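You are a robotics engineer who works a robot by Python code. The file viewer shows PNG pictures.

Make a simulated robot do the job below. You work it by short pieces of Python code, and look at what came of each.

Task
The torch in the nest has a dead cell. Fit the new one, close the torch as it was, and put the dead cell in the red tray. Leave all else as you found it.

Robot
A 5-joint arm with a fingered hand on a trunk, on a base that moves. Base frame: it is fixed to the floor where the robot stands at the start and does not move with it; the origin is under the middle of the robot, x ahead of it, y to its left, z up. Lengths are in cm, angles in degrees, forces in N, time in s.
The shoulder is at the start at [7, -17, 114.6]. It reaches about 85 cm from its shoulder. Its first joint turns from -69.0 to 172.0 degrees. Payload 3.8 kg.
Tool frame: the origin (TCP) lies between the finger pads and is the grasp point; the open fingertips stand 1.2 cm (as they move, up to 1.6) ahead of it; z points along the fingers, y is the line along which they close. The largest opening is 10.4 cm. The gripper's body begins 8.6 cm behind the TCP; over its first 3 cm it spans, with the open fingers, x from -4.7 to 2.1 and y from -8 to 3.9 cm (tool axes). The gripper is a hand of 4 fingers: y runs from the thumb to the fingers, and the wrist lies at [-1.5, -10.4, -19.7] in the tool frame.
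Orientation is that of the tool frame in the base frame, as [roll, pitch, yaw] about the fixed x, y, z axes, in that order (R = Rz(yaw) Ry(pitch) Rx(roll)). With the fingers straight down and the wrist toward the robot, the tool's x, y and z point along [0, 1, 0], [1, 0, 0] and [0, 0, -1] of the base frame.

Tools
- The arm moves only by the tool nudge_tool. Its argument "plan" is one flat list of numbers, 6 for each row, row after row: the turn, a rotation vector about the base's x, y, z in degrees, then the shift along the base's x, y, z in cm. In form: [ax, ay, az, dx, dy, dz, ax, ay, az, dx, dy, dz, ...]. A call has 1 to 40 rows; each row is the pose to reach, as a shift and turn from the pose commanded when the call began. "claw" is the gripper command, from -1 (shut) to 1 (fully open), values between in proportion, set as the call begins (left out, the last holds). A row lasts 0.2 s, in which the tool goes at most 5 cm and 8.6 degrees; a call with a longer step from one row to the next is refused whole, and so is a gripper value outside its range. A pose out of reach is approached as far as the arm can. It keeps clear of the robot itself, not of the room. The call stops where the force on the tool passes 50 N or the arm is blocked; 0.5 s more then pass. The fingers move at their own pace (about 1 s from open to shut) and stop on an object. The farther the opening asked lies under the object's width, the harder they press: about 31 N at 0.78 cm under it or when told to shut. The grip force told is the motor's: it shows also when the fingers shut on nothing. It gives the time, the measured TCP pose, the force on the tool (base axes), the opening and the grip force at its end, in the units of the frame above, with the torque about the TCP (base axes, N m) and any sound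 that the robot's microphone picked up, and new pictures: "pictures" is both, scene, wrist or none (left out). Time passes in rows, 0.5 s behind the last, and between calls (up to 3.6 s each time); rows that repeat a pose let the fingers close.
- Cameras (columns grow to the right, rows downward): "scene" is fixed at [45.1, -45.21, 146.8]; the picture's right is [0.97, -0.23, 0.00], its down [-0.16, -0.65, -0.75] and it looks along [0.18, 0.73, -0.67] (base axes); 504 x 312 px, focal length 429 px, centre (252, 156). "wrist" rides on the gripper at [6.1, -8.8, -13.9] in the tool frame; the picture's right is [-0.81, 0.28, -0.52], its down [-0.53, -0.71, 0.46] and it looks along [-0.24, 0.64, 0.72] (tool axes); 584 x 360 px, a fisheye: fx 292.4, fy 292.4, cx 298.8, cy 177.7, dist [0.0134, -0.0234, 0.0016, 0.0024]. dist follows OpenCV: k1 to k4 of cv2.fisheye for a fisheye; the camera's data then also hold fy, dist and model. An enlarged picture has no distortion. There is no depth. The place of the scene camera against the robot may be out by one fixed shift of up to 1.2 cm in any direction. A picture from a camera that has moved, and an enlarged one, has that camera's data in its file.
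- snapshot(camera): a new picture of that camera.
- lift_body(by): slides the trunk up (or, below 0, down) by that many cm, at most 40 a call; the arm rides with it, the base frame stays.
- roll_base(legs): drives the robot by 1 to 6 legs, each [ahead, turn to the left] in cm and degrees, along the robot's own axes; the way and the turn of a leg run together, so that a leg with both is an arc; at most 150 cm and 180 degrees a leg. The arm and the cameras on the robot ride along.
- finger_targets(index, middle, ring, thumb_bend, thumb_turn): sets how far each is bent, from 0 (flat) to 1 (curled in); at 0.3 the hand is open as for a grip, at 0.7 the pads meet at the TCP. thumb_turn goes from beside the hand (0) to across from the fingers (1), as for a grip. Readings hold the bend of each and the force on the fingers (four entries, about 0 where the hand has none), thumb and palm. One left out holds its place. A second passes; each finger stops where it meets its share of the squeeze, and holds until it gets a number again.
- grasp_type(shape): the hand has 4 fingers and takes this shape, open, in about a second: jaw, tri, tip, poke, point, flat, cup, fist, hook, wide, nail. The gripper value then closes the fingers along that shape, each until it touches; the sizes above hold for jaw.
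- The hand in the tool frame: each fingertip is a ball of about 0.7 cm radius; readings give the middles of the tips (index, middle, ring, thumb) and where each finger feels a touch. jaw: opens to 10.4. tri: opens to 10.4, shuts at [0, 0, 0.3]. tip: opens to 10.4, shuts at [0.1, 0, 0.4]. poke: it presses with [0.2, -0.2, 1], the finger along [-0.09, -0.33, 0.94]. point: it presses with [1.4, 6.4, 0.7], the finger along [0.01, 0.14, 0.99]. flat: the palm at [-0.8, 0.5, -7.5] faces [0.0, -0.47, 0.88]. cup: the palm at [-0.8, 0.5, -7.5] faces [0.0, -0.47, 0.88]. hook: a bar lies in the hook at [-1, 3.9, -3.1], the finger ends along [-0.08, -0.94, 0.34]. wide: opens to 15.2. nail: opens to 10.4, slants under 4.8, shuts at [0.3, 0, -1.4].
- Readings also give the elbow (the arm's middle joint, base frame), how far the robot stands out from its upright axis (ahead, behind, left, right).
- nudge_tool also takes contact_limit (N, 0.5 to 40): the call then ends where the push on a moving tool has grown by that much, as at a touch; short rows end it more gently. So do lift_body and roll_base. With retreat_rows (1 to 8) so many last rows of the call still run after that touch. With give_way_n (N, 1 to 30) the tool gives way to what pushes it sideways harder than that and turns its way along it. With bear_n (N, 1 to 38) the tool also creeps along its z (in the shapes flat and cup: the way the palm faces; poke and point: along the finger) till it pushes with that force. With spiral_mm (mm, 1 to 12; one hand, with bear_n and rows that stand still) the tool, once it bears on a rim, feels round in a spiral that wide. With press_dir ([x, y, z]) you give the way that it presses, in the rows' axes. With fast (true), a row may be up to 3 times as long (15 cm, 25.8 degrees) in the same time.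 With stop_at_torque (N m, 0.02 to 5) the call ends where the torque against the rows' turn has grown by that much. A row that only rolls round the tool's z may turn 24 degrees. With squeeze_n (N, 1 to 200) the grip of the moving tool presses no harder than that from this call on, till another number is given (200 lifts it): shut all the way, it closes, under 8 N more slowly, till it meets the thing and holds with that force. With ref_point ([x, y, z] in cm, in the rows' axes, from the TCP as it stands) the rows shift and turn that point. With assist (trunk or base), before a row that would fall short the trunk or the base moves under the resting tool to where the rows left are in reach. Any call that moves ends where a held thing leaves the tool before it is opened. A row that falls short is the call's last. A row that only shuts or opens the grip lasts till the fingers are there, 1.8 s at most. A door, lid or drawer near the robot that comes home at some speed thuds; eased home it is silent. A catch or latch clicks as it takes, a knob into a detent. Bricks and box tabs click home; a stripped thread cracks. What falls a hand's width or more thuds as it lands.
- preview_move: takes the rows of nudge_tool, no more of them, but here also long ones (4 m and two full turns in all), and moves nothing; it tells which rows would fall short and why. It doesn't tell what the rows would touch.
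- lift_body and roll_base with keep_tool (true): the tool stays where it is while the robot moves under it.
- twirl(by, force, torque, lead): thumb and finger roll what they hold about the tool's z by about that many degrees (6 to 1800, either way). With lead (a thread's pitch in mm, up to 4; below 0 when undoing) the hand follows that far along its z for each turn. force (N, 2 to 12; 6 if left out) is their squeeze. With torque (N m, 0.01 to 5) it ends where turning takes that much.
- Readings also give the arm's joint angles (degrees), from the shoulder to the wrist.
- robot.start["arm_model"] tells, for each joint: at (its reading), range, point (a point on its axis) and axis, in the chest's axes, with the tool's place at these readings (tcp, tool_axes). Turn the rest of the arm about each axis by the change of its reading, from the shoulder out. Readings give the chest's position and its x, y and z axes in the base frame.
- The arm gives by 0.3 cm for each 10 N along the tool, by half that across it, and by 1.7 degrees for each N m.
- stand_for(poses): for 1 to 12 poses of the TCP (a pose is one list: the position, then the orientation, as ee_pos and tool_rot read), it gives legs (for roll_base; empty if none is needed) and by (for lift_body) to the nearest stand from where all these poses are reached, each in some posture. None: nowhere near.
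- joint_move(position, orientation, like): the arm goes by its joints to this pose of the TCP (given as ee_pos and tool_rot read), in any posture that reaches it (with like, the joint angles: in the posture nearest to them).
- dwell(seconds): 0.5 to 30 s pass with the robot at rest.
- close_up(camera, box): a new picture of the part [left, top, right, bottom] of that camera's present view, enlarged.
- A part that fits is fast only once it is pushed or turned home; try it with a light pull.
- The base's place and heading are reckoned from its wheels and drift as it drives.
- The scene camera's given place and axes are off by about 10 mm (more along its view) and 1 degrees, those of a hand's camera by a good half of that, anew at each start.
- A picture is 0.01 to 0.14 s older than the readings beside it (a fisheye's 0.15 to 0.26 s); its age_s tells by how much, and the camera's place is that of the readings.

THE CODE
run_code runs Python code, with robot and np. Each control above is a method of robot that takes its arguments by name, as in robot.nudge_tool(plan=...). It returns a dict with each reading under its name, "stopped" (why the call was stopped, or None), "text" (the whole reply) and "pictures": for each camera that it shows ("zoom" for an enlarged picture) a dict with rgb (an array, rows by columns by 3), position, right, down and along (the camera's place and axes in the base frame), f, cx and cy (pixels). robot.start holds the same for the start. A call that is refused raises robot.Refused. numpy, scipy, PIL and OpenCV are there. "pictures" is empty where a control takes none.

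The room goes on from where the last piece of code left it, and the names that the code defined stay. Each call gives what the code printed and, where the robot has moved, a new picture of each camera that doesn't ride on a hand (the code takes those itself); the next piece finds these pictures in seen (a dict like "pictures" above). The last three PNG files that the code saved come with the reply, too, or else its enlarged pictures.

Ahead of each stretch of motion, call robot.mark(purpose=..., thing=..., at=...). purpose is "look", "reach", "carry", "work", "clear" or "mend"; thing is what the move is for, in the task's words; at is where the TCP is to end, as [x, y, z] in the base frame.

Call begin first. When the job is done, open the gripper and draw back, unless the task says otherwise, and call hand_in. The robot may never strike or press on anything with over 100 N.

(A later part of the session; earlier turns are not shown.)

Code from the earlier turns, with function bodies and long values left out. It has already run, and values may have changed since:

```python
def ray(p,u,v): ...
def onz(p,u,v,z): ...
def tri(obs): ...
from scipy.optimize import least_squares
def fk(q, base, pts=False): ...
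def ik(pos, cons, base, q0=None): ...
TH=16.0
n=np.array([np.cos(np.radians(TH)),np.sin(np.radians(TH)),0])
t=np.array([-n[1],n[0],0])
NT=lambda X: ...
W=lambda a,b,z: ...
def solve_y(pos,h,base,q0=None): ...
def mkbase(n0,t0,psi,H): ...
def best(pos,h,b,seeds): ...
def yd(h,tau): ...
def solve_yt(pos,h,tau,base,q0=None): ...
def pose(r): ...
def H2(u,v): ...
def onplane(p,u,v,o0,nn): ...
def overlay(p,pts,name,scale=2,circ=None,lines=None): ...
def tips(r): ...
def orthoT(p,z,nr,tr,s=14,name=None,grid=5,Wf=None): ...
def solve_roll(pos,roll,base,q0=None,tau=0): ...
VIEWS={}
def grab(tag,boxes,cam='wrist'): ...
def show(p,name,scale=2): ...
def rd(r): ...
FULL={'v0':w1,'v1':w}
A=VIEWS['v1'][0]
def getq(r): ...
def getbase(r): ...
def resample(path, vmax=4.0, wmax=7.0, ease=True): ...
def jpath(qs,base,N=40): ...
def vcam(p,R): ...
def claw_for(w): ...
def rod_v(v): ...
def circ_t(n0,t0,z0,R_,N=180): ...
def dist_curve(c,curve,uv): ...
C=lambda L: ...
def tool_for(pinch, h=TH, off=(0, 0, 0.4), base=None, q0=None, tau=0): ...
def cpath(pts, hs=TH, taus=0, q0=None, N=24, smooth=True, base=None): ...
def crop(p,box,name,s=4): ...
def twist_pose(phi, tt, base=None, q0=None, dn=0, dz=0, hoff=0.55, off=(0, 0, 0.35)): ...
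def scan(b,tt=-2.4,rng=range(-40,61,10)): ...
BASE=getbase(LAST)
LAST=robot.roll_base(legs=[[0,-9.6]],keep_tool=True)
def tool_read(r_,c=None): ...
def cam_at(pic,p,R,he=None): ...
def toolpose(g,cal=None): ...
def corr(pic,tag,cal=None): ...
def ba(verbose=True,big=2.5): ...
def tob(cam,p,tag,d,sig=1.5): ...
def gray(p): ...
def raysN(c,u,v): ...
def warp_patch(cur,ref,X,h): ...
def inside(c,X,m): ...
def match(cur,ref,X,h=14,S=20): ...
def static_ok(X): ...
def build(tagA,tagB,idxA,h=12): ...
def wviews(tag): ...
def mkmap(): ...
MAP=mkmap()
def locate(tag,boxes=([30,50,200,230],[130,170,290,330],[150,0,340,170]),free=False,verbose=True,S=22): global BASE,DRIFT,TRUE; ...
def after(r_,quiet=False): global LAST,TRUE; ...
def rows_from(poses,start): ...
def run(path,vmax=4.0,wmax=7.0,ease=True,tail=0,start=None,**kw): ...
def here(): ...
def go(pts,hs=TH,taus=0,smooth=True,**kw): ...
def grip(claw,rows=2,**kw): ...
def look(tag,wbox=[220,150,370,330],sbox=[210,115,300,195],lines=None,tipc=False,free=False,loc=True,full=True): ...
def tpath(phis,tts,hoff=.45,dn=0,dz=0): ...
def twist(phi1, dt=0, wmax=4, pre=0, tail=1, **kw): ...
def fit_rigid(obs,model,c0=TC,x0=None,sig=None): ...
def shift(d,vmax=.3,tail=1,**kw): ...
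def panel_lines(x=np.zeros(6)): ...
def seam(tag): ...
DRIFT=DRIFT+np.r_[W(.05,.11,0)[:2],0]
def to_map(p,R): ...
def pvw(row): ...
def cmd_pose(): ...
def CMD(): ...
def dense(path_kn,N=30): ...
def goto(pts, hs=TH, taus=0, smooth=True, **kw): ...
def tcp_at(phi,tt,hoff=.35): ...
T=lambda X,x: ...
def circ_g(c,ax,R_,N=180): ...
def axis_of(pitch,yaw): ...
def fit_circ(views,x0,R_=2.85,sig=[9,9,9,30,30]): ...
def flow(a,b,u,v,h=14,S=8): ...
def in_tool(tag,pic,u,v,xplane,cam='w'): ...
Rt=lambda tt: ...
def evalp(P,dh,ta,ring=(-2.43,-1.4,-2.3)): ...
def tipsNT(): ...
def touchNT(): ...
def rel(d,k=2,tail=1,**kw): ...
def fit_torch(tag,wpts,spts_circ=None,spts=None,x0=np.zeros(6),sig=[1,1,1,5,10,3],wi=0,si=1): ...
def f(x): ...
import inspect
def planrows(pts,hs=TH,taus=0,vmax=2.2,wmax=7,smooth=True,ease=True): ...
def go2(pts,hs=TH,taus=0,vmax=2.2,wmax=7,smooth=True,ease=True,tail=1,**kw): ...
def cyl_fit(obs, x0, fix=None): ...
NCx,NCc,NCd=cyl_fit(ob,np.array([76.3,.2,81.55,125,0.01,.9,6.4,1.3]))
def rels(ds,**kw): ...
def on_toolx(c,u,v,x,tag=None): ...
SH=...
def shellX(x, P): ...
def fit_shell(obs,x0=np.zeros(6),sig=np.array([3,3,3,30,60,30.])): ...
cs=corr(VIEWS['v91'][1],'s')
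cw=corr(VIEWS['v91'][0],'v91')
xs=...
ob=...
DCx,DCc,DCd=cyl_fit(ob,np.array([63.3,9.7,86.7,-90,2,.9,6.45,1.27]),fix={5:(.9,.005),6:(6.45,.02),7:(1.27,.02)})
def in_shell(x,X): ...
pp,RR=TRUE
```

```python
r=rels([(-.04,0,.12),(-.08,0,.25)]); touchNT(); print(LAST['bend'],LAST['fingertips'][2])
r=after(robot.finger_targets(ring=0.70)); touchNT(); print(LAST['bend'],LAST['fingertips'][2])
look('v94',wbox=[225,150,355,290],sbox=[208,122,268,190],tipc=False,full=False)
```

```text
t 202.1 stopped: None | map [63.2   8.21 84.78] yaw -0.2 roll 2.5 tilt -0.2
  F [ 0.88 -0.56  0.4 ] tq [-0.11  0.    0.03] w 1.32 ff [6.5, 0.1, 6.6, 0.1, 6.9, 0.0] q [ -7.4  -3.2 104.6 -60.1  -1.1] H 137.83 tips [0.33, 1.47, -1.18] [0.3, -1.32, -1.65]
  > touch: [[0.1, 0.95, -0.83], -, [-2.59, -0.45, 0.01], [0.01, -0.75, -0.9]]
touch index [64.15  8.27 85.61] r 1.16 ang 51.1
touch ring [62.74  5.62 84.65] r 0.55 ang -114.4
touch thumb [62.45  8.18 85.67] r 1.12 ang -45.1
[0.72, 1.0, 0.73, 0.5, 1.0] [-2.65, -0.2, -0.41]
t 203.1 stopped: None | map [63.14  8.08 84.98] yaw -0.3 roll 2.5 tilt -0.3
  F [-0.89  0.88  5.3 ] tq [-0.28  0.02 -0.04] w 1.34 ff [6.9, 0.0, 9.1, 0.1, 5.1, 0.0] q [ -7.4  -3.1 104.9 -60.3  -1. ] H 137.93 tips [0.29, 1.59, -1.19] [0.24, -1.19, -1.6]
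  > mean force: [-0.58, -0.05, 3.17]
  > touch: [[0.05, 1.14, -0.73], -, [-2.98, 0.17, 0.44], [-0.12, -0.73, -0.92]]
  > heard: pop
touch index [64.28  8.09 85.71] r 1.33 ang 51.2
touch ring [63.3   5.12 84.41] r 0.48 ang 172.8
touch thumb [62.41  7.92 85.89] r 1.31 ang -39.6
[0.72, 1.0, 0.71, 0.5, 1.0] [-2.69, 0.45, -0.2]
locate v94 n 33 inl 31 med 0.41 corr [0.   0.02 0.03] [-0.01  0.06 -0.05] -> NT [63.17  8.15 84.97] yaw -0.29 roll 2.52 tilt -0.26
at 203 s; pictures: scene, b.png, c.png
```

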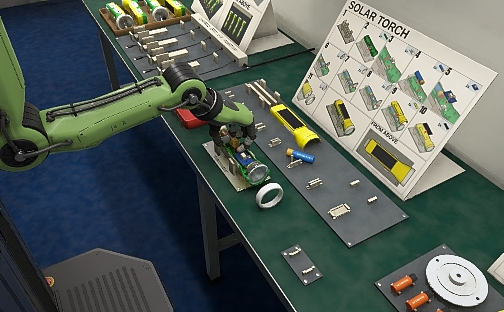

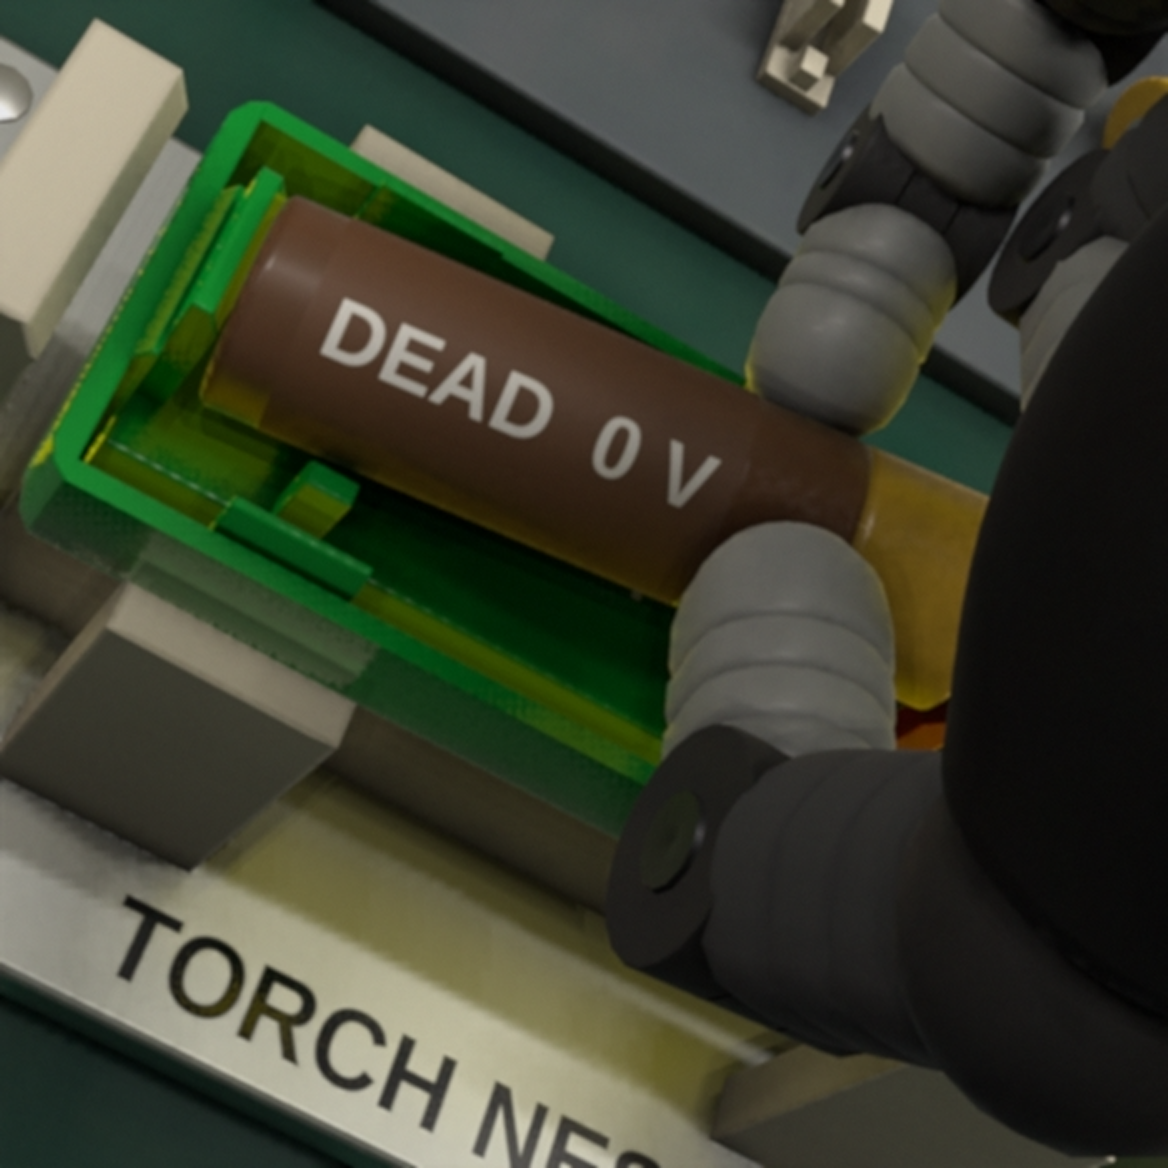

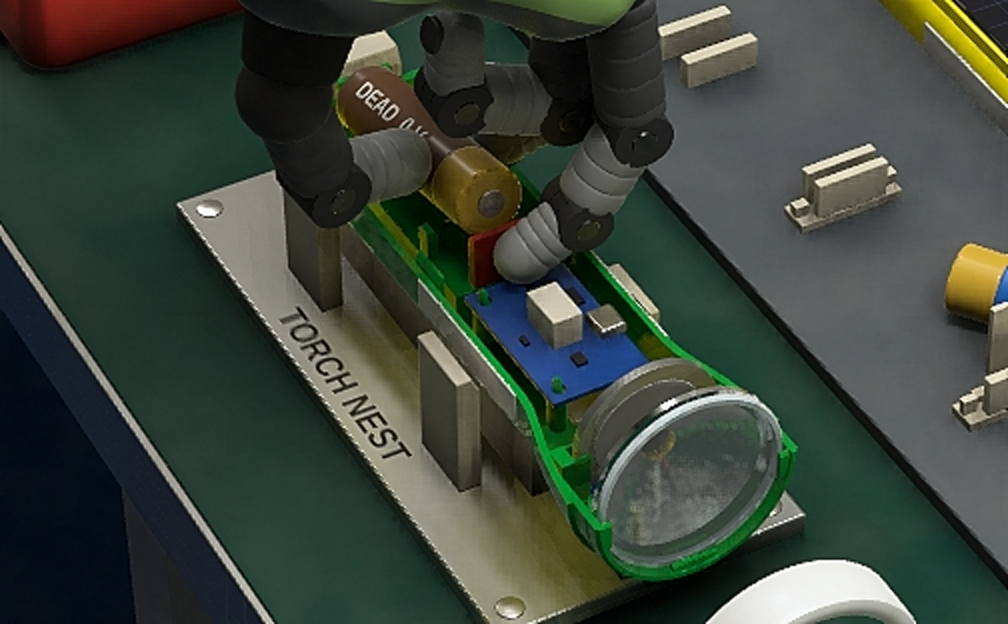

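```python
robot.mark(purpose='carry',thing='dead cell',at=[float(x) for x in W(62.4,29.4,81)])
r=rels([(0,0,.2),(0.02,0,.5),(.04,0,.9),(.05,0,1.4),(.05,0,1.8),(.05,0,1.8)]); touchNT(); print(LAST['bend'],LAST['fingertips'])
look('v95',wbox=[225,150,355,290],sbox=[208,122,268,190],tipc=False,full=True)
```

```text
t 204.8 stopped: None | map [63.43  8.38 86.72] yaw -0.2 roll 2.9 tilt -0.2
  F [ 0.59 -0.48 -1.2 ] tq [-0.04  0.01 -0.01] w 1.36 ff [6.8, 0.1, 0.0, 0.0, 6.8, 0.0] q [ -6.8  -3.5 107.8 -63.8  -1.1] H 137.87 tips [0.29, 1.59, -1.19] [0.24, -1.19, -1.6]
  > touch: [[0.06, 1.09, -0.74], -, -, [-0.21, -0.62, -0.84]]
touch index [64.52  8.4  87.46] r 2.88 ang 26.4
touch thumb [62.81  8.13 87.54] r 2.70 ang -9.2
[0.72, 1.0, 0.7, 0.5, 1.0] [[0.29, 1.59, -1.19], [-0.78, -0.11, -5.93], [-2.75, 0.49, 0.13], [0.24, -1.19, -1.6]]
locate v95 n 35 inl 32 med 0.42 corr [-0.01 -0.02 -0.12] [ 0.02  0.07 -0.03] -> NT [63.41  8.4  86.58] yaw -0.20 roll 2.89 tilt -0.16
at 205 s; pictures: scene, a.png, b.png, c.png
```

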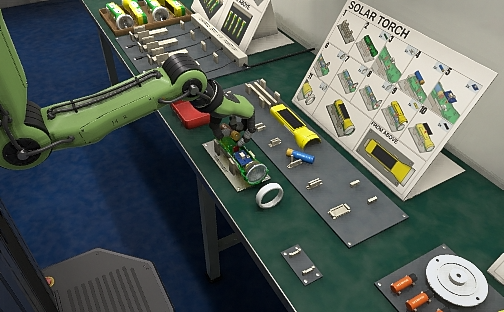

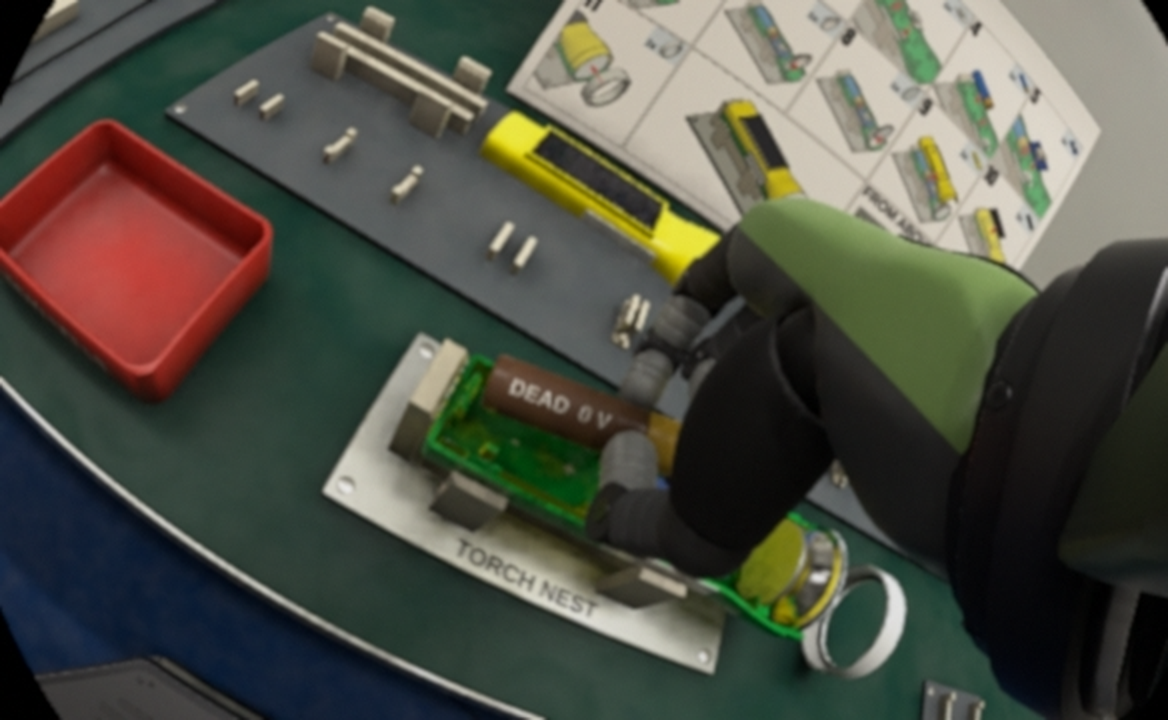

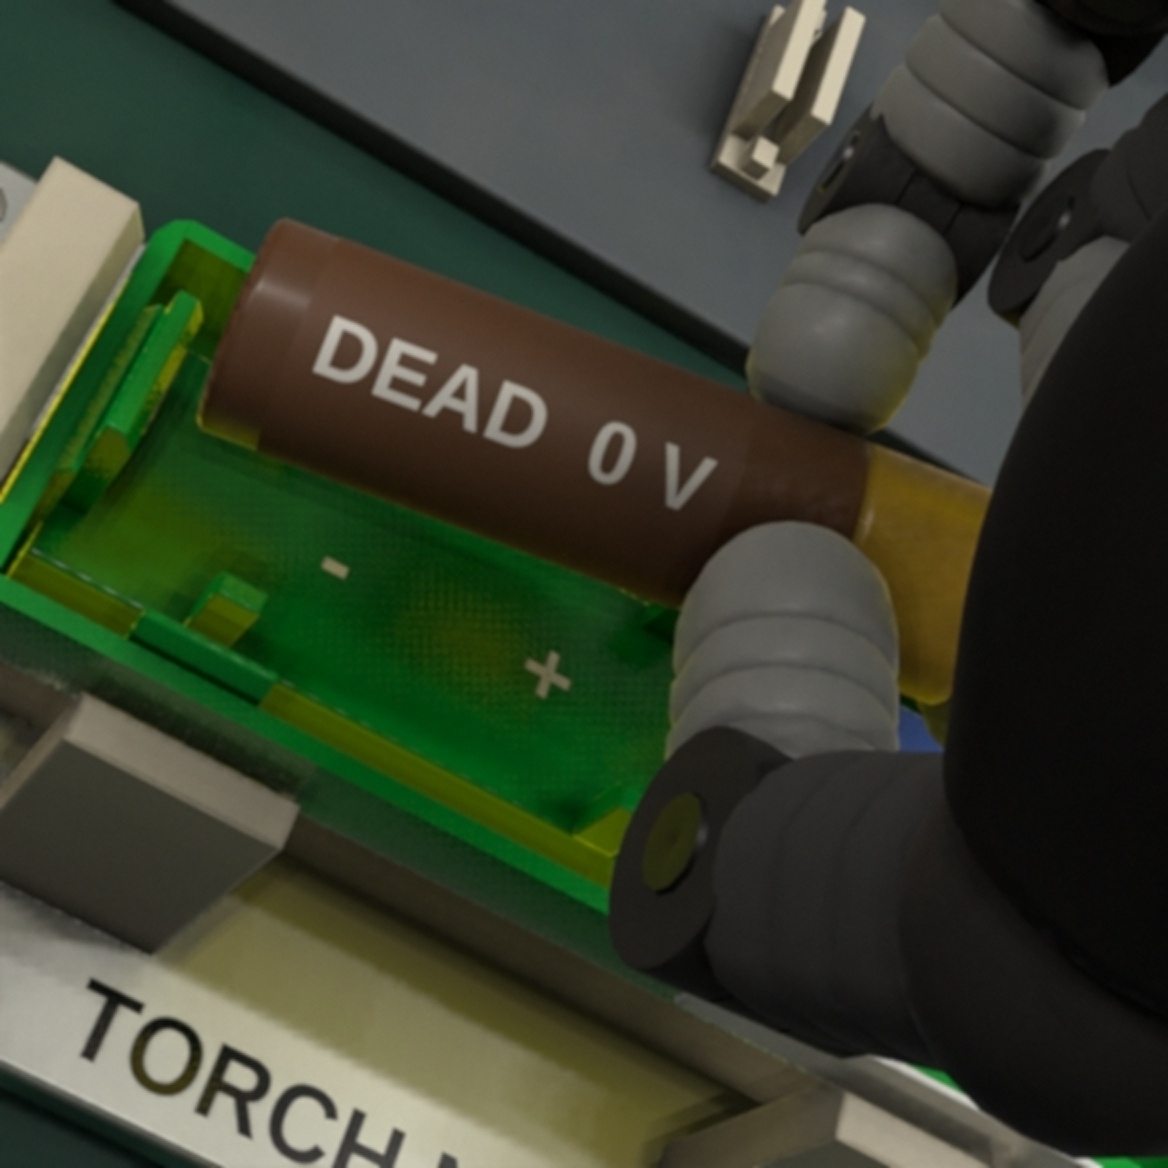

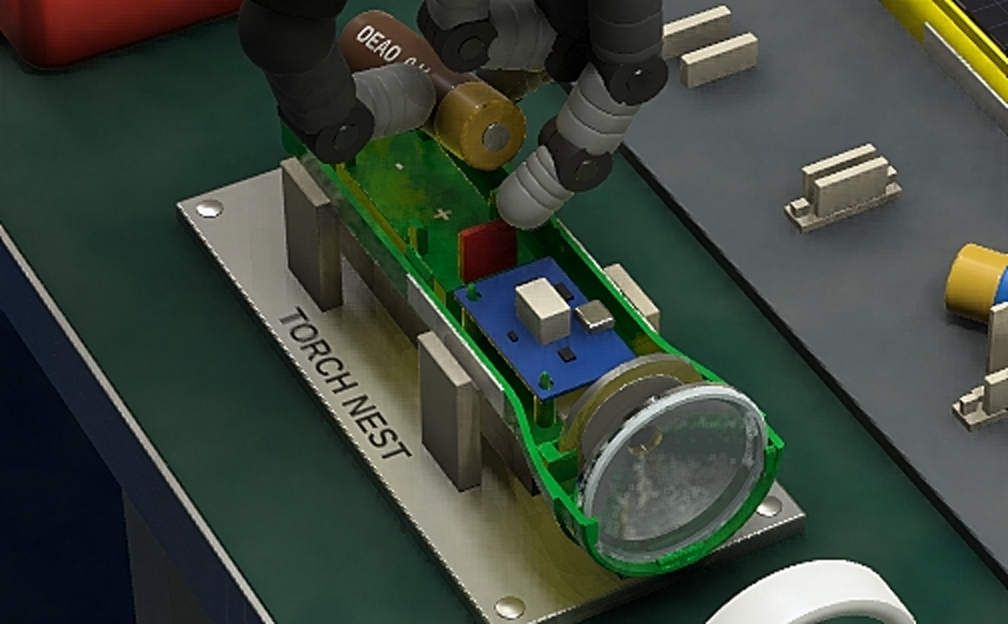

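```python
tw=robot.close_up(camera='wrist',box=[0,55,145,205])['pictures']['zoom']; ts=robot.close_up(camera='scene',box=[165,90,225,135])['pictures']['zoom']
TWc=corr(tw,'v95'); TSc=corr(ts,'s')
box=lambda n0,n1,t0,t1,z:[W(n0,t0,z),W(n1,t0,z),W(n1,t1,z),W(n0,t1,z),W(n0,t0,z)]
overlay(TWc,[],'a.png',lines=[box(58.4,66.5,23.5,35.3,82.9),box(58.9,66.0,24,34.8,80.3)]); overlay(TSc,[],'b.png',lines=[box(58.4,66.5,23.5,35.3,82.9),box(58.9,66.0,24,34.8,80.3)])
print(BASE, NT(np.array([BASE[0],BASE[1],0])))
bn,bt,_=NT(np.array([BASE[0],BASE[1],0]))
for psi in (-.7,10,20):
    B=mkbase(bn,bt,psi,137.8)
    for h in (15,25,35,45,55):
        q,e,ro=solve_yt(W(63.4,28,81.8),TH+h,0,B,getq(LAST)); print('tray psi',psi,'h',h,q.round(0),'e %.2f roll %.1f'%(e,ro))
pin=NCc-NCd*1.7
for psi in (-.7,10,15,20,25,30):
  for H in (135,137.8,141):
    B=mkbase(bn,bt,psi,H)
    for tau in (0,8):
        q,e,ro=solve_yt(pin+[0,0,.3],TH-146.5,tau,B,np.array([50,5,25,-105,145.])); print('pick psi',psi,'H',H,'tau',tau,q.round(0),'e %.2f roll %.1f'%(e,ro))
print([j['range'] for j in robot.start['arm_model']['joints']] if 'joints' in robot.start['arm_model'] else robot.start['arm_model'])
```

```text
(np.float64(12.031524556215622), np.float64(25.696238629934385), np.float64(15.330836977086026), np.float64(137.8)) [18.65 21.38  0.  ]
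tray psi -0.7 h 15 [ -2. -23.  85. -51. -19.] e 0.73 roll 12.4
tray psi -0.7 h 25 [ -0. -23.  84. -54. -29.] e 1.07 roll 6.7
tray psi -0.7 h 35 [  1. -23.  83. -56. -40.] e 1.61 roll 1.0
tray psi -0.7 h 45 [  2. -23.  82. -57. -51.] e 2.37 roll -4.7
tray psi -0.7 h 55 [  3. -23.  81. -58. -62.] e 3.40 roll -9.9
tray psi 10 h 15 [ -5. -16.  93. -52.  -8.] e 0.00 roll 11.0
tray psi 10 h 25 [ -4. -16.  92. -54. -20.] e 0.00 roll 4.7
tray psi 10 h 35 [ -4. -17.  92. -55. -32.] e 0.00 roll -1.8
tray psi 10 h 45 [ -4. -18.  92. -54. -45.] e 0.00 roll -9.1
tray psi 10 h 55 [ -7. -20.  93. -49. -60.] e 0.00 roll -19.1
tray psi 20 h 15 [ -8.  -7.  98. -52.   5.] e 0.00 roll 9.8
tray psi 20 h 25 [ -7.  -8.  98. -54.  -7.] e 0.00 roll 3.1
tray psi 20 h 35 [ -7.  -9.  98. -55. -20.] e 0.00 roll -3.6
tray psi 20 h 45 [ -8. -10.  98. -53. -33.] e 0.00 roll -10.9
tray psi 20 h 55 [ -9. -11.  98. -48. -47.] e 0.00 roll -19.9
pick psi -0.7 H 135 tau 0 [  55.    5.   14. -100.  138.] e 8.58 roll -17.9
pick psi -0.7 H 135 tau 8 [ 55.   5.  14. -94. 136.] e 5.74 roll -14.9
pick psi -0.7 H 137.8 tau 0 [ 53.   5.  14. -96. 138.] e 9.49 roll -16.5
pick psi -0.7 H 137.8 tau 8 [ 53.   5.  14. -90. 137.] e 6.66 roll -13.5
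pick psi -0.7 H 141 tau 0 [ 51.   5.  14. -91. 139.] e 10.63 roll -14.9
pick psi -0.7 H 141 tau 8 [ 50.   5.  13. -86. 138.] e 7.83 roll -11.9
pick psi 10 H 135 tau 0 [  51.   13.   18. -101.  141.] e 5.14 roll -12.3
pick psi 10 H 135 tau 8 [ 51.  13.  18. -96. 141.] e 2.29 roll -9.4
pick psi 10 H 137.8 tau 0 [ 49.  13.  18. -97. 142.] e 6.06 roll -10.7
pick psi 10 H 137.8 tau 8 [ 49.  13.  17. -91. 142.] e 3.25 roll -7.7
pick psi 10 H 141 tau 0 [ 47.  13.  17. -92. 143.] e 7.24 roll -9.0
pick psi 10 H 141 tau 8 [ 47.  13.  16. -86. 144.] e 4.47 roll -6.0
pick psi 15 H 135 tau 0 [  49.   17.   20. -101.  143.] e 3.56 roll -9.0
pick psi 15 H 135 tau 8 [ 49.  17.  19. -96. 144.] e 0.74 roll -5.9
pick psi 15 H 137.8 tau 0 [ 47.  17.  19. -97. 144.] e 4.51 roll -7.3
pick psi 15 H 137.8 tau 8 [ 47.  17.  18. -91. 145.] e 1.73 roll -4.3
pick psi 15 H 141 tau 0 [ 45.  16.  18. -92. 146.] e 5.72 roll -5.6
pick psi 15 H 141 tau 8 [ 45.  16.  17. -86. 147.] e 3.00 roll -2.5
pick psi 20 H 135 tau 0 [  46.   21.   21. -101.  145.] e 2.03 roll -5.1
pick psi 20 H 135 tau 8 [  37.   20.   39. -102.  152.] e 0.00 roll 3.1
pick psi 20 H 137.8 tau 0 [ 45.  20.  19. -96. 147.] e 3.02 roll -3.4
pick psi 20 H 137.8 tau 8 [ 45.  20.  18. -90. 149.] e 0.29 roll -0.3
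pick psi 20 H 141 tau 0 [ 43.  19.  18. -91. 149.] e 4.29 roll -1.7
pick psi 20 H 141 tau 8 [ 43.  19.  17. -85. 151.] e 1.63 roll 1.4
pick psi 25 H 135 tau 0 [  44.   24.   21. -100.  149.] e 0.57 roll -0.6
pick psi 25 H 135 tau 8 [  28.   24.   51. -105.  161.] e 0.00 roll 12.1
pick psi 25 H 137.8 tau 0 [ 42.  24.  20. -95. 151.] e 1.62 roll 1.0
pick psi 25 H 137.8 tau 8 [ 31.  23.  40. -97. 159.] e 0.00 roll 10.1
pick psi 25 H 141 tau 0 [ 40.  23.  18. -90. 153.] e 2.95 roll 2.6
pick psi 25 H 141 tau 8 [ 40.  22.  17. -83. 155.] e 0.37 roll 5.7
pick psi 30 H 135 tau 0 [  31.   27.   40. -106.  159.] e 0.00 roll 10.7
pick psi 30 H 135 tau 8 [  21.   27.   58. -105.  169.] e 0.00 roll 20.2
pick psi 30 H 137.8 tau 0 [ 40.  27.  19. -94. 155.] e 0.33 roll 5.9
pick psi 30 H 137.8 tau 8 [ 23.  26.  49. -99. 168.] e 0.00 roll 18.2
pick psi 30 H 141 tau 0 [ 38.  26.  17. -88. 157.] e 1.74 roll 7.4
pick psi 30 H 141 tau 8 [ 45.  26.   2. -75. 156.] e 0.32 roll 7.3
{'at': [39.69, -0.01, 0.0, 111.27, 0.0, -113.96, 0.0], 'range': [[-66.0, 170.0], [-23.0, 147.0], [0.0, 0.0], [2.0, 144.0], [0.0, 0.0], [-115.0, 115.0], [-172.0, 172.0]], 'point': [[6.99, -10.03, 0.01], [6.99, -16.94, 0.01], [13.5, -16.94, -7.83], [30.96, -16.94, -24.23], [37.95, -16.94, -17.73], [47.31, -16.94, -0.88], [50.62, -16.94, -5.27]], 'axis': [[0.0, -1.0, 0.0001], [-0.7695, -0.0001, -0.6386], [0.0, 0.0, 0.0], [0.0001, -1.0, 0.0], [0.0, 0.0, 0.0], [0.0001, -1.0, 0.0], [0.6019, 0.0, -0.7986]], 'slides': [False, False, False, False, False, False, False], 'tcp': [57.76, -15.44, -20.61], 'tool_axes': [[-0.0001, 1.0, 0.0], [1.0, 0.0001, 0.0001], [0.0001, 0.0, -1.0]]}
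at 205 s; pictures: a.png, b.png
```

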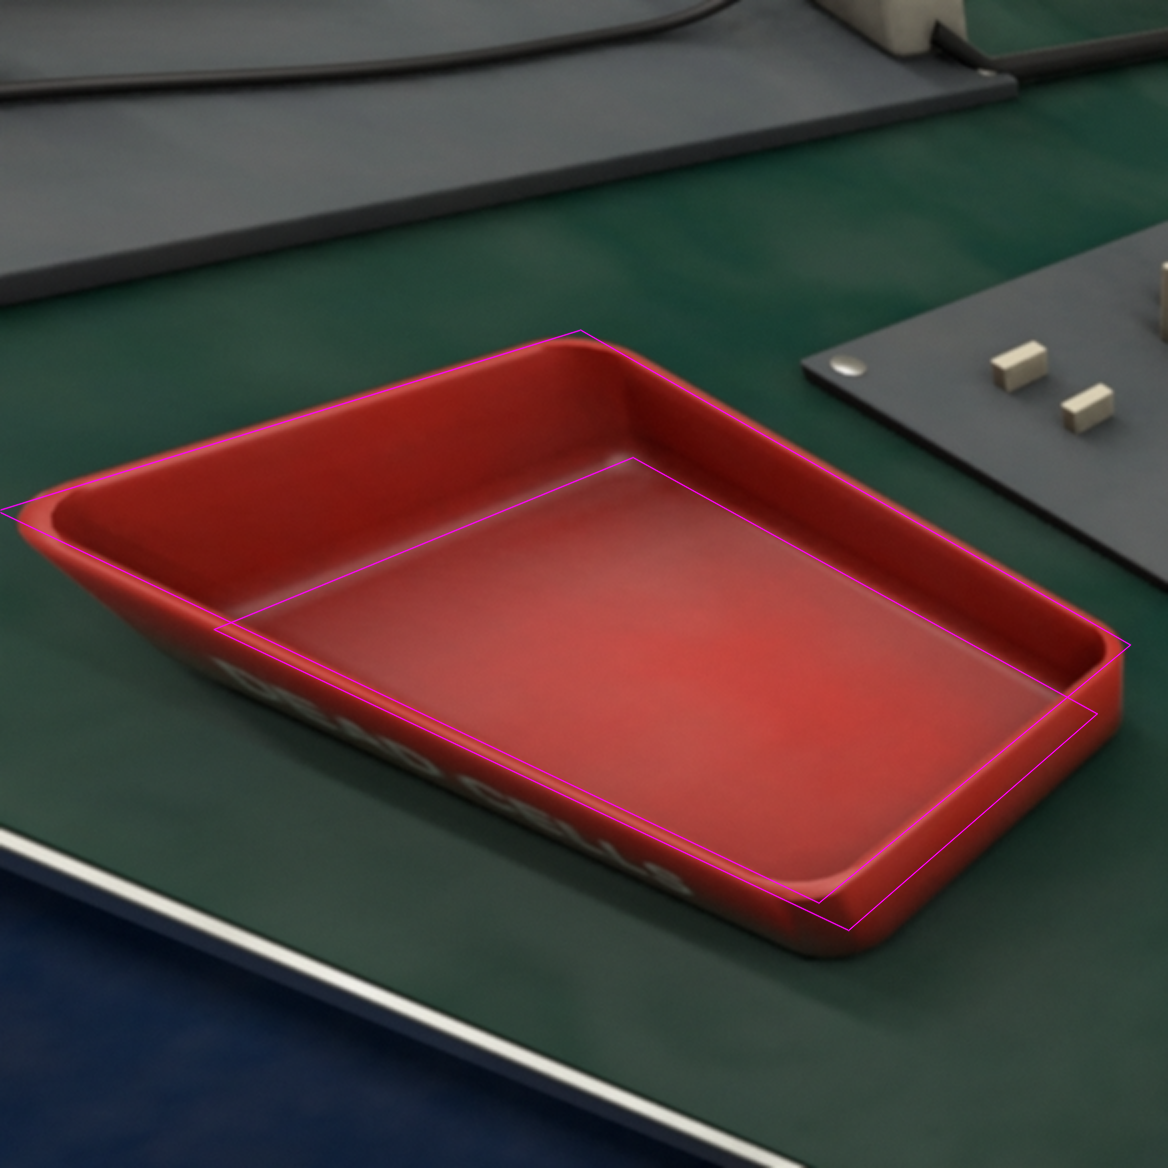

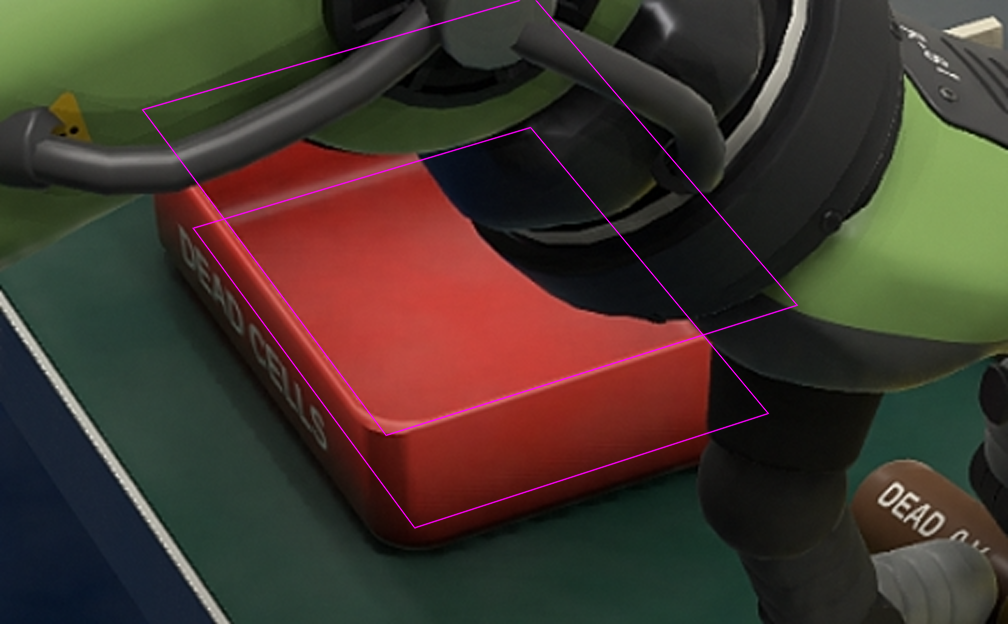

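```python
q0=getq(LAST)
def table(B):
    out={}
    out['tray']=solve_yt(W(63.4,27.5,81.8),TH+35,0,B,q0)
    out['pick0']=solve_yt(pin+[0,0,.4],TH-146.5,0,B,np.array([40,20,35,-102,150.]))
    out['pick4']=solve_yt(pin+[0,0,.4],TH-146.5,4,B,np.array([40,20,35,-102,150.]))
    out['pickUp']=solve_yt(pin+[0,0,7],TH-146.5,4,B,np.array([40,20,35,-102,150.]))
    out['seat']=solve_yt(W(63.3,11.4,85.4),TH,0,B,q0)
    out['shP']=solve_yt(W(82,11,81.8),TH,0,B,q0)
    out['shT']=solve_yt(W(63.3,5.5,85.8),TH,0,B,q0)
    out['rM']=solve_yt(W(63.3,-8.05,83.55),TH,0,B,q0)
    out['rT']=solve_yt(W(63.3,-2.6,85.2),TH,0,B,q0)
    return out
for a,psi,H in [(0,-.7,137.8),(0,20,135),(3,20,137.8),(5,20,137.8),(7,20,137.8),(5,15,137.8),(8,15,137.8),(10,10,137.8),(12,10,137.8),(14,5,137.8),(16,-.7,137.8)]:
    B=mkbase(bn+a*np.cos(np.radians(psi/2)),bt+a*np.sin(np.radians(psi/2)),psi,H); o=table(B)
    print(a,psi,H,' '.join('%s:%.0f%s'%(k,v[2],'' if v[1]<.05 else '(e%.1f)'%v[1]) for k,v in o.items()),'| q pick',o['pick0'][0].round(0),'q shT',o['shT'][0].round(0))
```

```text
0 -0.7 137.8 tray:0(e1.3) pick0:-17(e9.5) pick4:-15(e8.0) pickUp:-18(e6.0) seat:6 shP:5 shT:-0 rM:-14 rT:-9 | q pick [ 53.   5.  14. -96. 138.] q shT [ -7.  -0. 106. -63.  -1.]
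0 20 135 tray:-4 pick0:-5(e2.0) pick4:-4(e0.6) pickUp:-14(e0.4) seat:3 shP:-3 shT:-4 rM:-15 rT:-12 | q pick [  46.   21.   21. -101.  145.] q shT [-21.  26. 120. -67.  35.]
3 20 137.8 tray:-4 pick0:-5(e1.1) pick4:-0 pickUp:3(e1.0) seat:5 shP:-2 shT:-1 rM:-9 rT:-7 | q pick [ 43.  20.  20. -98. 146.] q shT [-28.  26. 118. -58.  39.]
5 20 137.8 tray:-3 pick0:-3 pick4:4 pickUp:6(e2.1) seat:6 shP:-2 shT:1 rM:-3 rT:-4 | q pick [  37.   20.   30. -103.  148.] q shT [-32.  28. 120. -55.  42.]
7 20 137.8 tray:-3 pick0:1 pick4:6 pickUp:9(e3.0) seat:7 shP:-2 shT:3 rM:20 rT:4 | q pick [  28.   20.   47. -109.  152.] q shT [-36.  29. 121. -51.  46.]
5 15 137.8 tray:-3 pick0:-10(e1.3) pick4:-7 pickUp:-5(e1.5) seat:5 shP:-0 shT:-1 rM:-11 rT:-8 | q pick [  44.   17.   20. -100.  143.] q shT [-26.  20. 119. -58.  29.]
8 15 137.8 tray:-3 pick0:-8 pick4:-2 pickUp:-1(e3.4) seat:6 shP:-0 shT:1 rM:-6 rT:-4 | q pick [  35.   17.   36. -108.  145.] q shT [-32.  22. 122. -55.  33.]
10 10 137.8 tray:-3 pick0:-16 pick4:-9 pickUp:-18(e3.5) seat:6 shP:2 shT:0 rM:-8 rT:-6 | q pick [  41.   13.   25. -106.  139.] q shT [-31.  15. 123. -55.  22.]
12 10 137.8 tray:-3(e0.7) pick0:-12 pick4:-7 pickUp:-28(e4.0) seat:6 shP:2 shT:1 rM:-5 rT:-4 | q pick [  30.   13.   46. -114.  142.] q shT [-35.  16. 124. -53.  24.]
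14 5 137.8 tray:-1(e4.2) pick0:-21 pick4:-15(e0.2) pickUp:-33(e3.5) seat:5 shP:4 shT:0 rM:-8 rT:-5 | q pick [  35.   10.   38. -114.  136.] q shT [-35.   8. 125. -53.  12.]
16 -0.7 137.8 tray:2(e7.9) pick0:-30(e0.3) pick4:-25 pickUp:-38(e2.7) seat:4 shP:5 shT:-0 rM:-10 rT:-7 | q pick [  45.    6.   16. -107.  130.] q shT [-35.  -0. 125. -54.  -1.]
at 205 s; pictures: none, as the robot has not moved
```

```python
sf=robot.snapshot(camera='scene')['pictures']['scene']; SF=corr(sf,'s')
sb=robot.close_up(camera='scene',box=[0,170,260,312])['pictures']['zoom']; SB=corr(sb,'s'); show(sb,'a.png')
print('leg foot',NT(onz(SF,*H2(412,556),0)),NT(onz(SF,*H2(424,563),0)),NT(onz(SF,*H2(438,558),0)))
for z in (15,20,25,30,35):
    print(z,[ (NT(onz(SF,*H2(u,v),z))[:2]-[bn,bt]).round(1) for u,v in [(195,497),(305,520),(345,615),(110,528)]])
for a in (3,4,4.5,5,5.5,6):
    B=mkbase(bn+a*np.cos(np.radians(10)),bt+a*np.sin(np.radians(10)),20,137.8); o=table(B)
    print(a,' '.join('%s:%.1f%s'%(k,v[2],'' if v[1]<.05 else '(e%.1f)'%v[1]) for k,v in o.items()),o['rM'][0].round(0),o['rT'][0].round(0))
```

```text
leg foot [61.54 32.17  0.  ] [62.91 29.62  0.  ] [65.76 29.29  0.  ]
15 [array([ 9.9, 32.7]), array([25.9, 17.9]), array([25.4, -3.2]), array([-5.2, 33.4])]
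20 [array([ 9.9, 28.4]), array([25.4, 14.2]), array([24.8, -6.1]), array([-4.5, 29.1])]
25 [array([10. , 24.2]), array([24.9, 10.5]), array([24.3, -9. ]), array([-3.9, 24.8])]
30 [array([10.1, 19.9]), array([24.3,  6.8]), array([ 23.8, -11.9]), array([-3.2, 20.5])]
35 [array([10.2, 15.7]), array([23.8,  3.1]), array([ 23.3, -14.8]), array([-2.6, 16.2])]
3 tray:-3.6 pick0:-4.7(e1.1) pick4:-0.0 pickUp:3.5(e1.0) seat:4.9 shP:-2.2 shT:-1.0 rM:-8.9 rT:-7.1 [-37.  46. 107. -44.  54.] [-33.  39. 114. -52.  48.]
4 tray:-3.5 pick0:-5.0(e0.4) pick4:2.2 pickUp:4.7(e1.6) seat:5.4 shP:-2.1 shT:-0.2 rM:-6.5 rT:-5.7 [-40.  48. 107. -40.  58.] [-36.  41. 115. -50.  51.]
4.5 tray:-3.4 pick0:-5.2(e0.1) pick4:3.0 pickUp:5.4(e1.8) seat:5.7 shP:-2.1 shT:0.2 rM:-4.9 rT:-4.8 [-42.  49. 107. -38.  61.] [-37.  42. 115. -49.  53.]
5 tray:-3.4 pick0:-3.0 pick4:3.7 pickUp:6.1(e2.1) seat:5.9 shP:-2.1 shT:0.6 rM:-2.7 rT:-3.8 [-43.  51. 107. -35.  64.] [-39.  43. 115. -47.  54.]
5.5 tray:-3.3 pick0:-1.5 pick4:4.4 pickUp:6.9(e2.4) seat:6.2 shP:-2.0 shT:1.1 rM:0.4 rT:-2.6 [-46.  52. 106. -31.  68.] [-40.  44. 115. -46.  57.]
6 tray:-3.3 pick0:-0.4 pick4:5.0 pickUp:7.7(e2.6) seat:6.5 shP:-2.0 shT:1.6 rM:6.5 rT:-1.1 [-48.  55. 103. -22.  75.] [-42.  45. 115. -44.  59.]
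at 205 s; pictures: a.png
```

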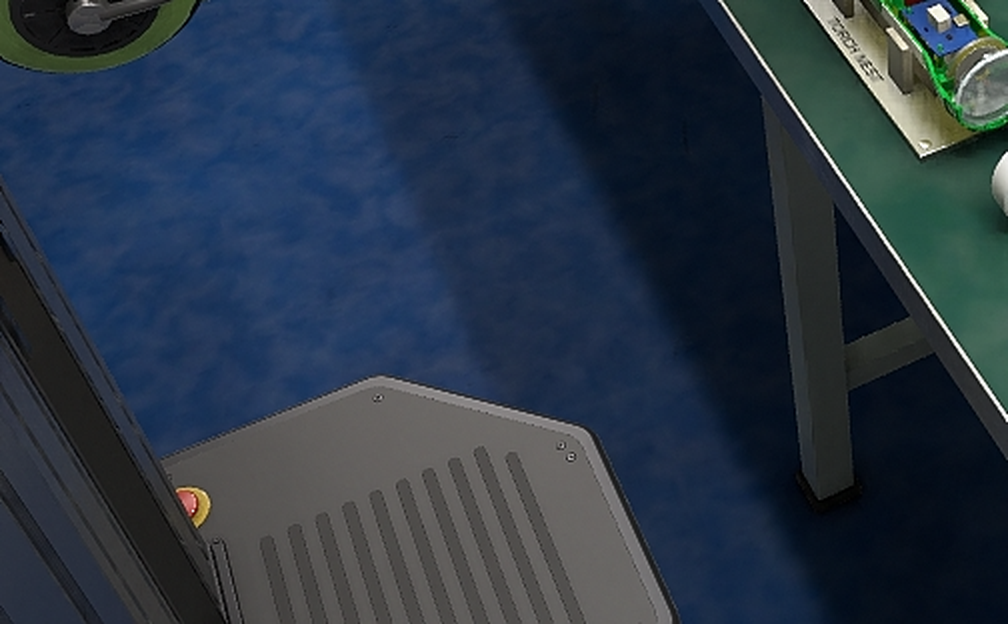

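```python
P_=np.array([NT(m['X']) for m in MAP]); Bd=P_[(P_[:,0]>87)&(P_[:,2]>81)]
print(len(P_),len(Bd),Bd.min(0),Bd.max(0))
A=np.c_[np.ones(len(Bd)),Bd[:,1],Bd[:,2]-80]; co=least_squares(lambda c:A@c-Bd[:,0],[87,0,.5],loss='soft_l1',f_scale=.2).x; print('board n =',co, np.abs(A@co-Bd[:,0]).round(2).max())
B=mkbase(bn+5*np.cos(np.radians(10)),bt+5*np.sin(np.radians(10)),20,137.8)
for z,tau in [(.4,0),(.4,3),(3,5),(5,8),(7,11),(10,15)]:
    q,e,ro=solve_yt(pin+[0,0,z],TH-146.5,tau,B,np.array([40,20,35,-102,150.])); p_,R_=fk(q,B)
    pts={'wrist':(-1.5,-10.4,-19.7),'cam':(6.1,-8.8,-13.9),'body':(0,-8,-10)}
    print(z,tau,q.round(0),'e %.2f roll %.1f'%(e,ro),{k:(NT(p_+R_@np.array(v)).round(1).tolist(),round((co@[1,(p_+R_@np.array(v))@t,(p_+R_@np.array(v))[2]-80]-(p_+R_@np.array(v))@n)/np.hypot(1,co[2]),1)) for k,v in pts.items()})
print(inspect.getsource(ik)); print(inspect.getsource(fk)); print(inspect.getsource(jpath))
```

```text
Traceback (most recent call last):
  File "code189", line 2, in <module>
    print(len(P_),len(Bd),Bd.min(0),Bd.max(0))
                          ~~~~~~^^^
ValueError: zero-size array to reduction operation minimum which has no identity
at 205 s; pictures: none, as the robot has not moved
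```

```python
F95=corr(FULL['v95'],'v95'); F72=corr(FULL['v72'],'v72')
obsB={'BL':[(SF,584,205),(F95,508,90),(F72,436,245)],'BR':[(SF,810,398)],'TR':[(SF,995,150),(F95,1100,131)]}
Bc={}
for k,o in obsB.items():
    if len(o)>1: X,e=tri([(c,*H2(u,v)) for c,u,v in o]); print(k,NT(X),e)
    else: X=onz(o[0][0],*H2(*o[0][1:]),80.3); print(k,NT(X))
    Bc[k]=X
nb=np.cross(Bc['BR']-Bc['BL'],Bc['TR']-Bc['BR']); nb/=np.linalg.norm(nb); nb*=-np.sign(nb@n); print('normal',NT(nb))
B=mkbase(bn+5*np.cos(np.radians(10)),bt+5*np.sin(np.radians(10)),20,137.8)
for z,tau in [(.4,0),(.4,3),(3,5),(5,8),(7,11),(10,15)]:
    q,e,ro=solve_yt(pin+[0,0,z],TH-146.5,tau,B,np.array([40,20,35,-102,150.])); p_,R_=fk(q,B)
    pts={'wrist':(-1.5,-10.4,-19.7),'cam':(6.1,-8.8,-13.9),'body':(0,-8,-10)}
    print(z,tau,q.round(0),'e %.2f roll %.1f'%(e,ro),{k:(NT(p_+R_@np.array(v)).round(1).tolist(),round(float((p_+R_@np.array(v)-Bc['BL'])@nb),1)) for k,v in pts.items()})
```

```text
BL [88.18 21.15 80.27] [0.22, 0.11, 0.12]
BR [ 88.91 -20.5   80.3 ]
TR [103.   -20.76 106.2 ] [0.06, 0.06]
normal [-0.88 -0.02  0.48]
0.4 0 [  37.   20.   30. -103.  148.] e 0.00 roll -3.0 {'wrist': ([85.9, 5.0, 101.7], 12.5), 'cam': ([88.5, -2.0, 95.5], 7.3), 'body': ([84.4, 2.8, 91.9], 9.1)}
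0.4 3 [  30.   20.   44. -106.  153.] e 0.00 roll 2.4 {'wrist': ([84.0, 6.0, 102.0], 14.3), 'cam': ([87.2, -1.3, 96.5], 8.9), 'body': ([83.4, 3.3, 92.3], 10.2)}
3 5 [  25.   20.   59. -112.  156.] e 0.00 roll 6.3 {'wrist': ([82.7, 6.7, 104.7], 16.8), 'cam': ([86.2, -0.8, 99.7], 11.3), 'body': ([82.8, 3.7, 95.1], 12.1)}
5 8 [  21.   21.   69. -115.  159.] e 0.00 roll 10.1 {'wrist': ([81.1, 7.2, 106.9], 19.2), 'cam': ([84.9, -0.4, 102.3], 13.7), 'body': ([81.9, 4.0, 97.4], 13.9)}
7 11 [  18.   22.   77. -115.  162.] e 0.83 roll 13.8 {'wrist': ([79.6, 7.4, 108.3], 21.2), 'cam': ([83.8, -0.4, 104.3], 15.7), 'body': ([81.3, 3.9, 99.0], 15.3)}
10 15 [  14.   23.   86. -115.  166.] e 1.97 roll 18.6 {'wrist': ([77.4, 7.5, 110.4], 24.0), 'cam': ([82.0, -0.4, 107.2], 18.6), 'body': ([80.2, 3.8, 101.5], 17.4)}
at 205 s; pictures: none, as the robot has not moved
```

```python
robot.mark(purpose='carry',thing='dead cell',at=[float(x) for x in W(63.4,27.5,81.8)])
r=go2([W(63.3,8.5,88.2),W(61.5,10.2,90.0)],hs=[TH,TH+8],vmax=1.6,tail=0)
r=after(robot.roll_base(legs=[[5,20.7]]))
locate('v96',boxes=([30,50,200,230],[130,170,290,330],[150,0,340,170],[380,230,500,350]),free=True,S=30)
print(BASE,NT(np.array([BASE[0],BASE[1],0])),DRIFT)
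look('v96b',loc=True,sbox=[165,80,235,140])
```

```text
t 206.3 stopped: None | map [61.45 10.13 90.08] yaw 7.9 roll 0.0 tilt 0.3
  F [-0.65 -0.44 -0.3 ] tq [0.01 0.02 0.01] w 1.36 ff [6.9, 0.1, 0.1, 0.0, 6.8, 0.1] q [ -8.5  -7.2 116.4 -71.7 -11.9] H 137.87 tips [0.29, 1.59, -1.19] [0.24, -1.19, -1.6]
  > touch: [[-0.05, 1.06, -0.76], -, -, [-0.18, -0.63, -0.96]]
  aim [61.5 10.2 90. ] roll 0.1
t 207.9 stopped: None | map [67.49 26.46 90.03] yaw 28.2 roll -0.0 tilt 0.1
  F [-0.04  0.22 -1.1 ] tq [-0.01  0.02 -0.01] w 1.35 ff [6.6, 0.0, 0.0, 0.0, 6.7, 0.0] q [ -8.6  -7.2 116.4 -71.4 -11.9] H 137.75 tips [0.29, 1.59, -1.19] [0.24, -1.19, -1.6]
  > touch: [[-0.01, 1.16, -0.69], -, -, [-0.17, -0.57, -0.93]]
locate v96 n 4 inl 4 med 0.52 corr [ 0.16  0.62 -0.08] [0.02 0.01 0.35] -> NT [67.63 27.1  89.94] yaw 28.56 roll -0.01 tilt 0.11
(np.float64(16.433575036388806), np.float64(28.272251875247598), np.float64(36.059586462927456), np.float64(137.7)) [23.59 22.65  0.  ] [-0.02  0.23 -0.13]
locate v96b n 2 inl 2 med 0.79 corr [-0.02 -0.01 -0.02] [-0.    0.    0.05] -> NT [67.62 27.09 89.99] yaw 28.61 roll -0.02 tilt 0.12
at 208 s; pictures: scene, a.png, b.png, c.png
```

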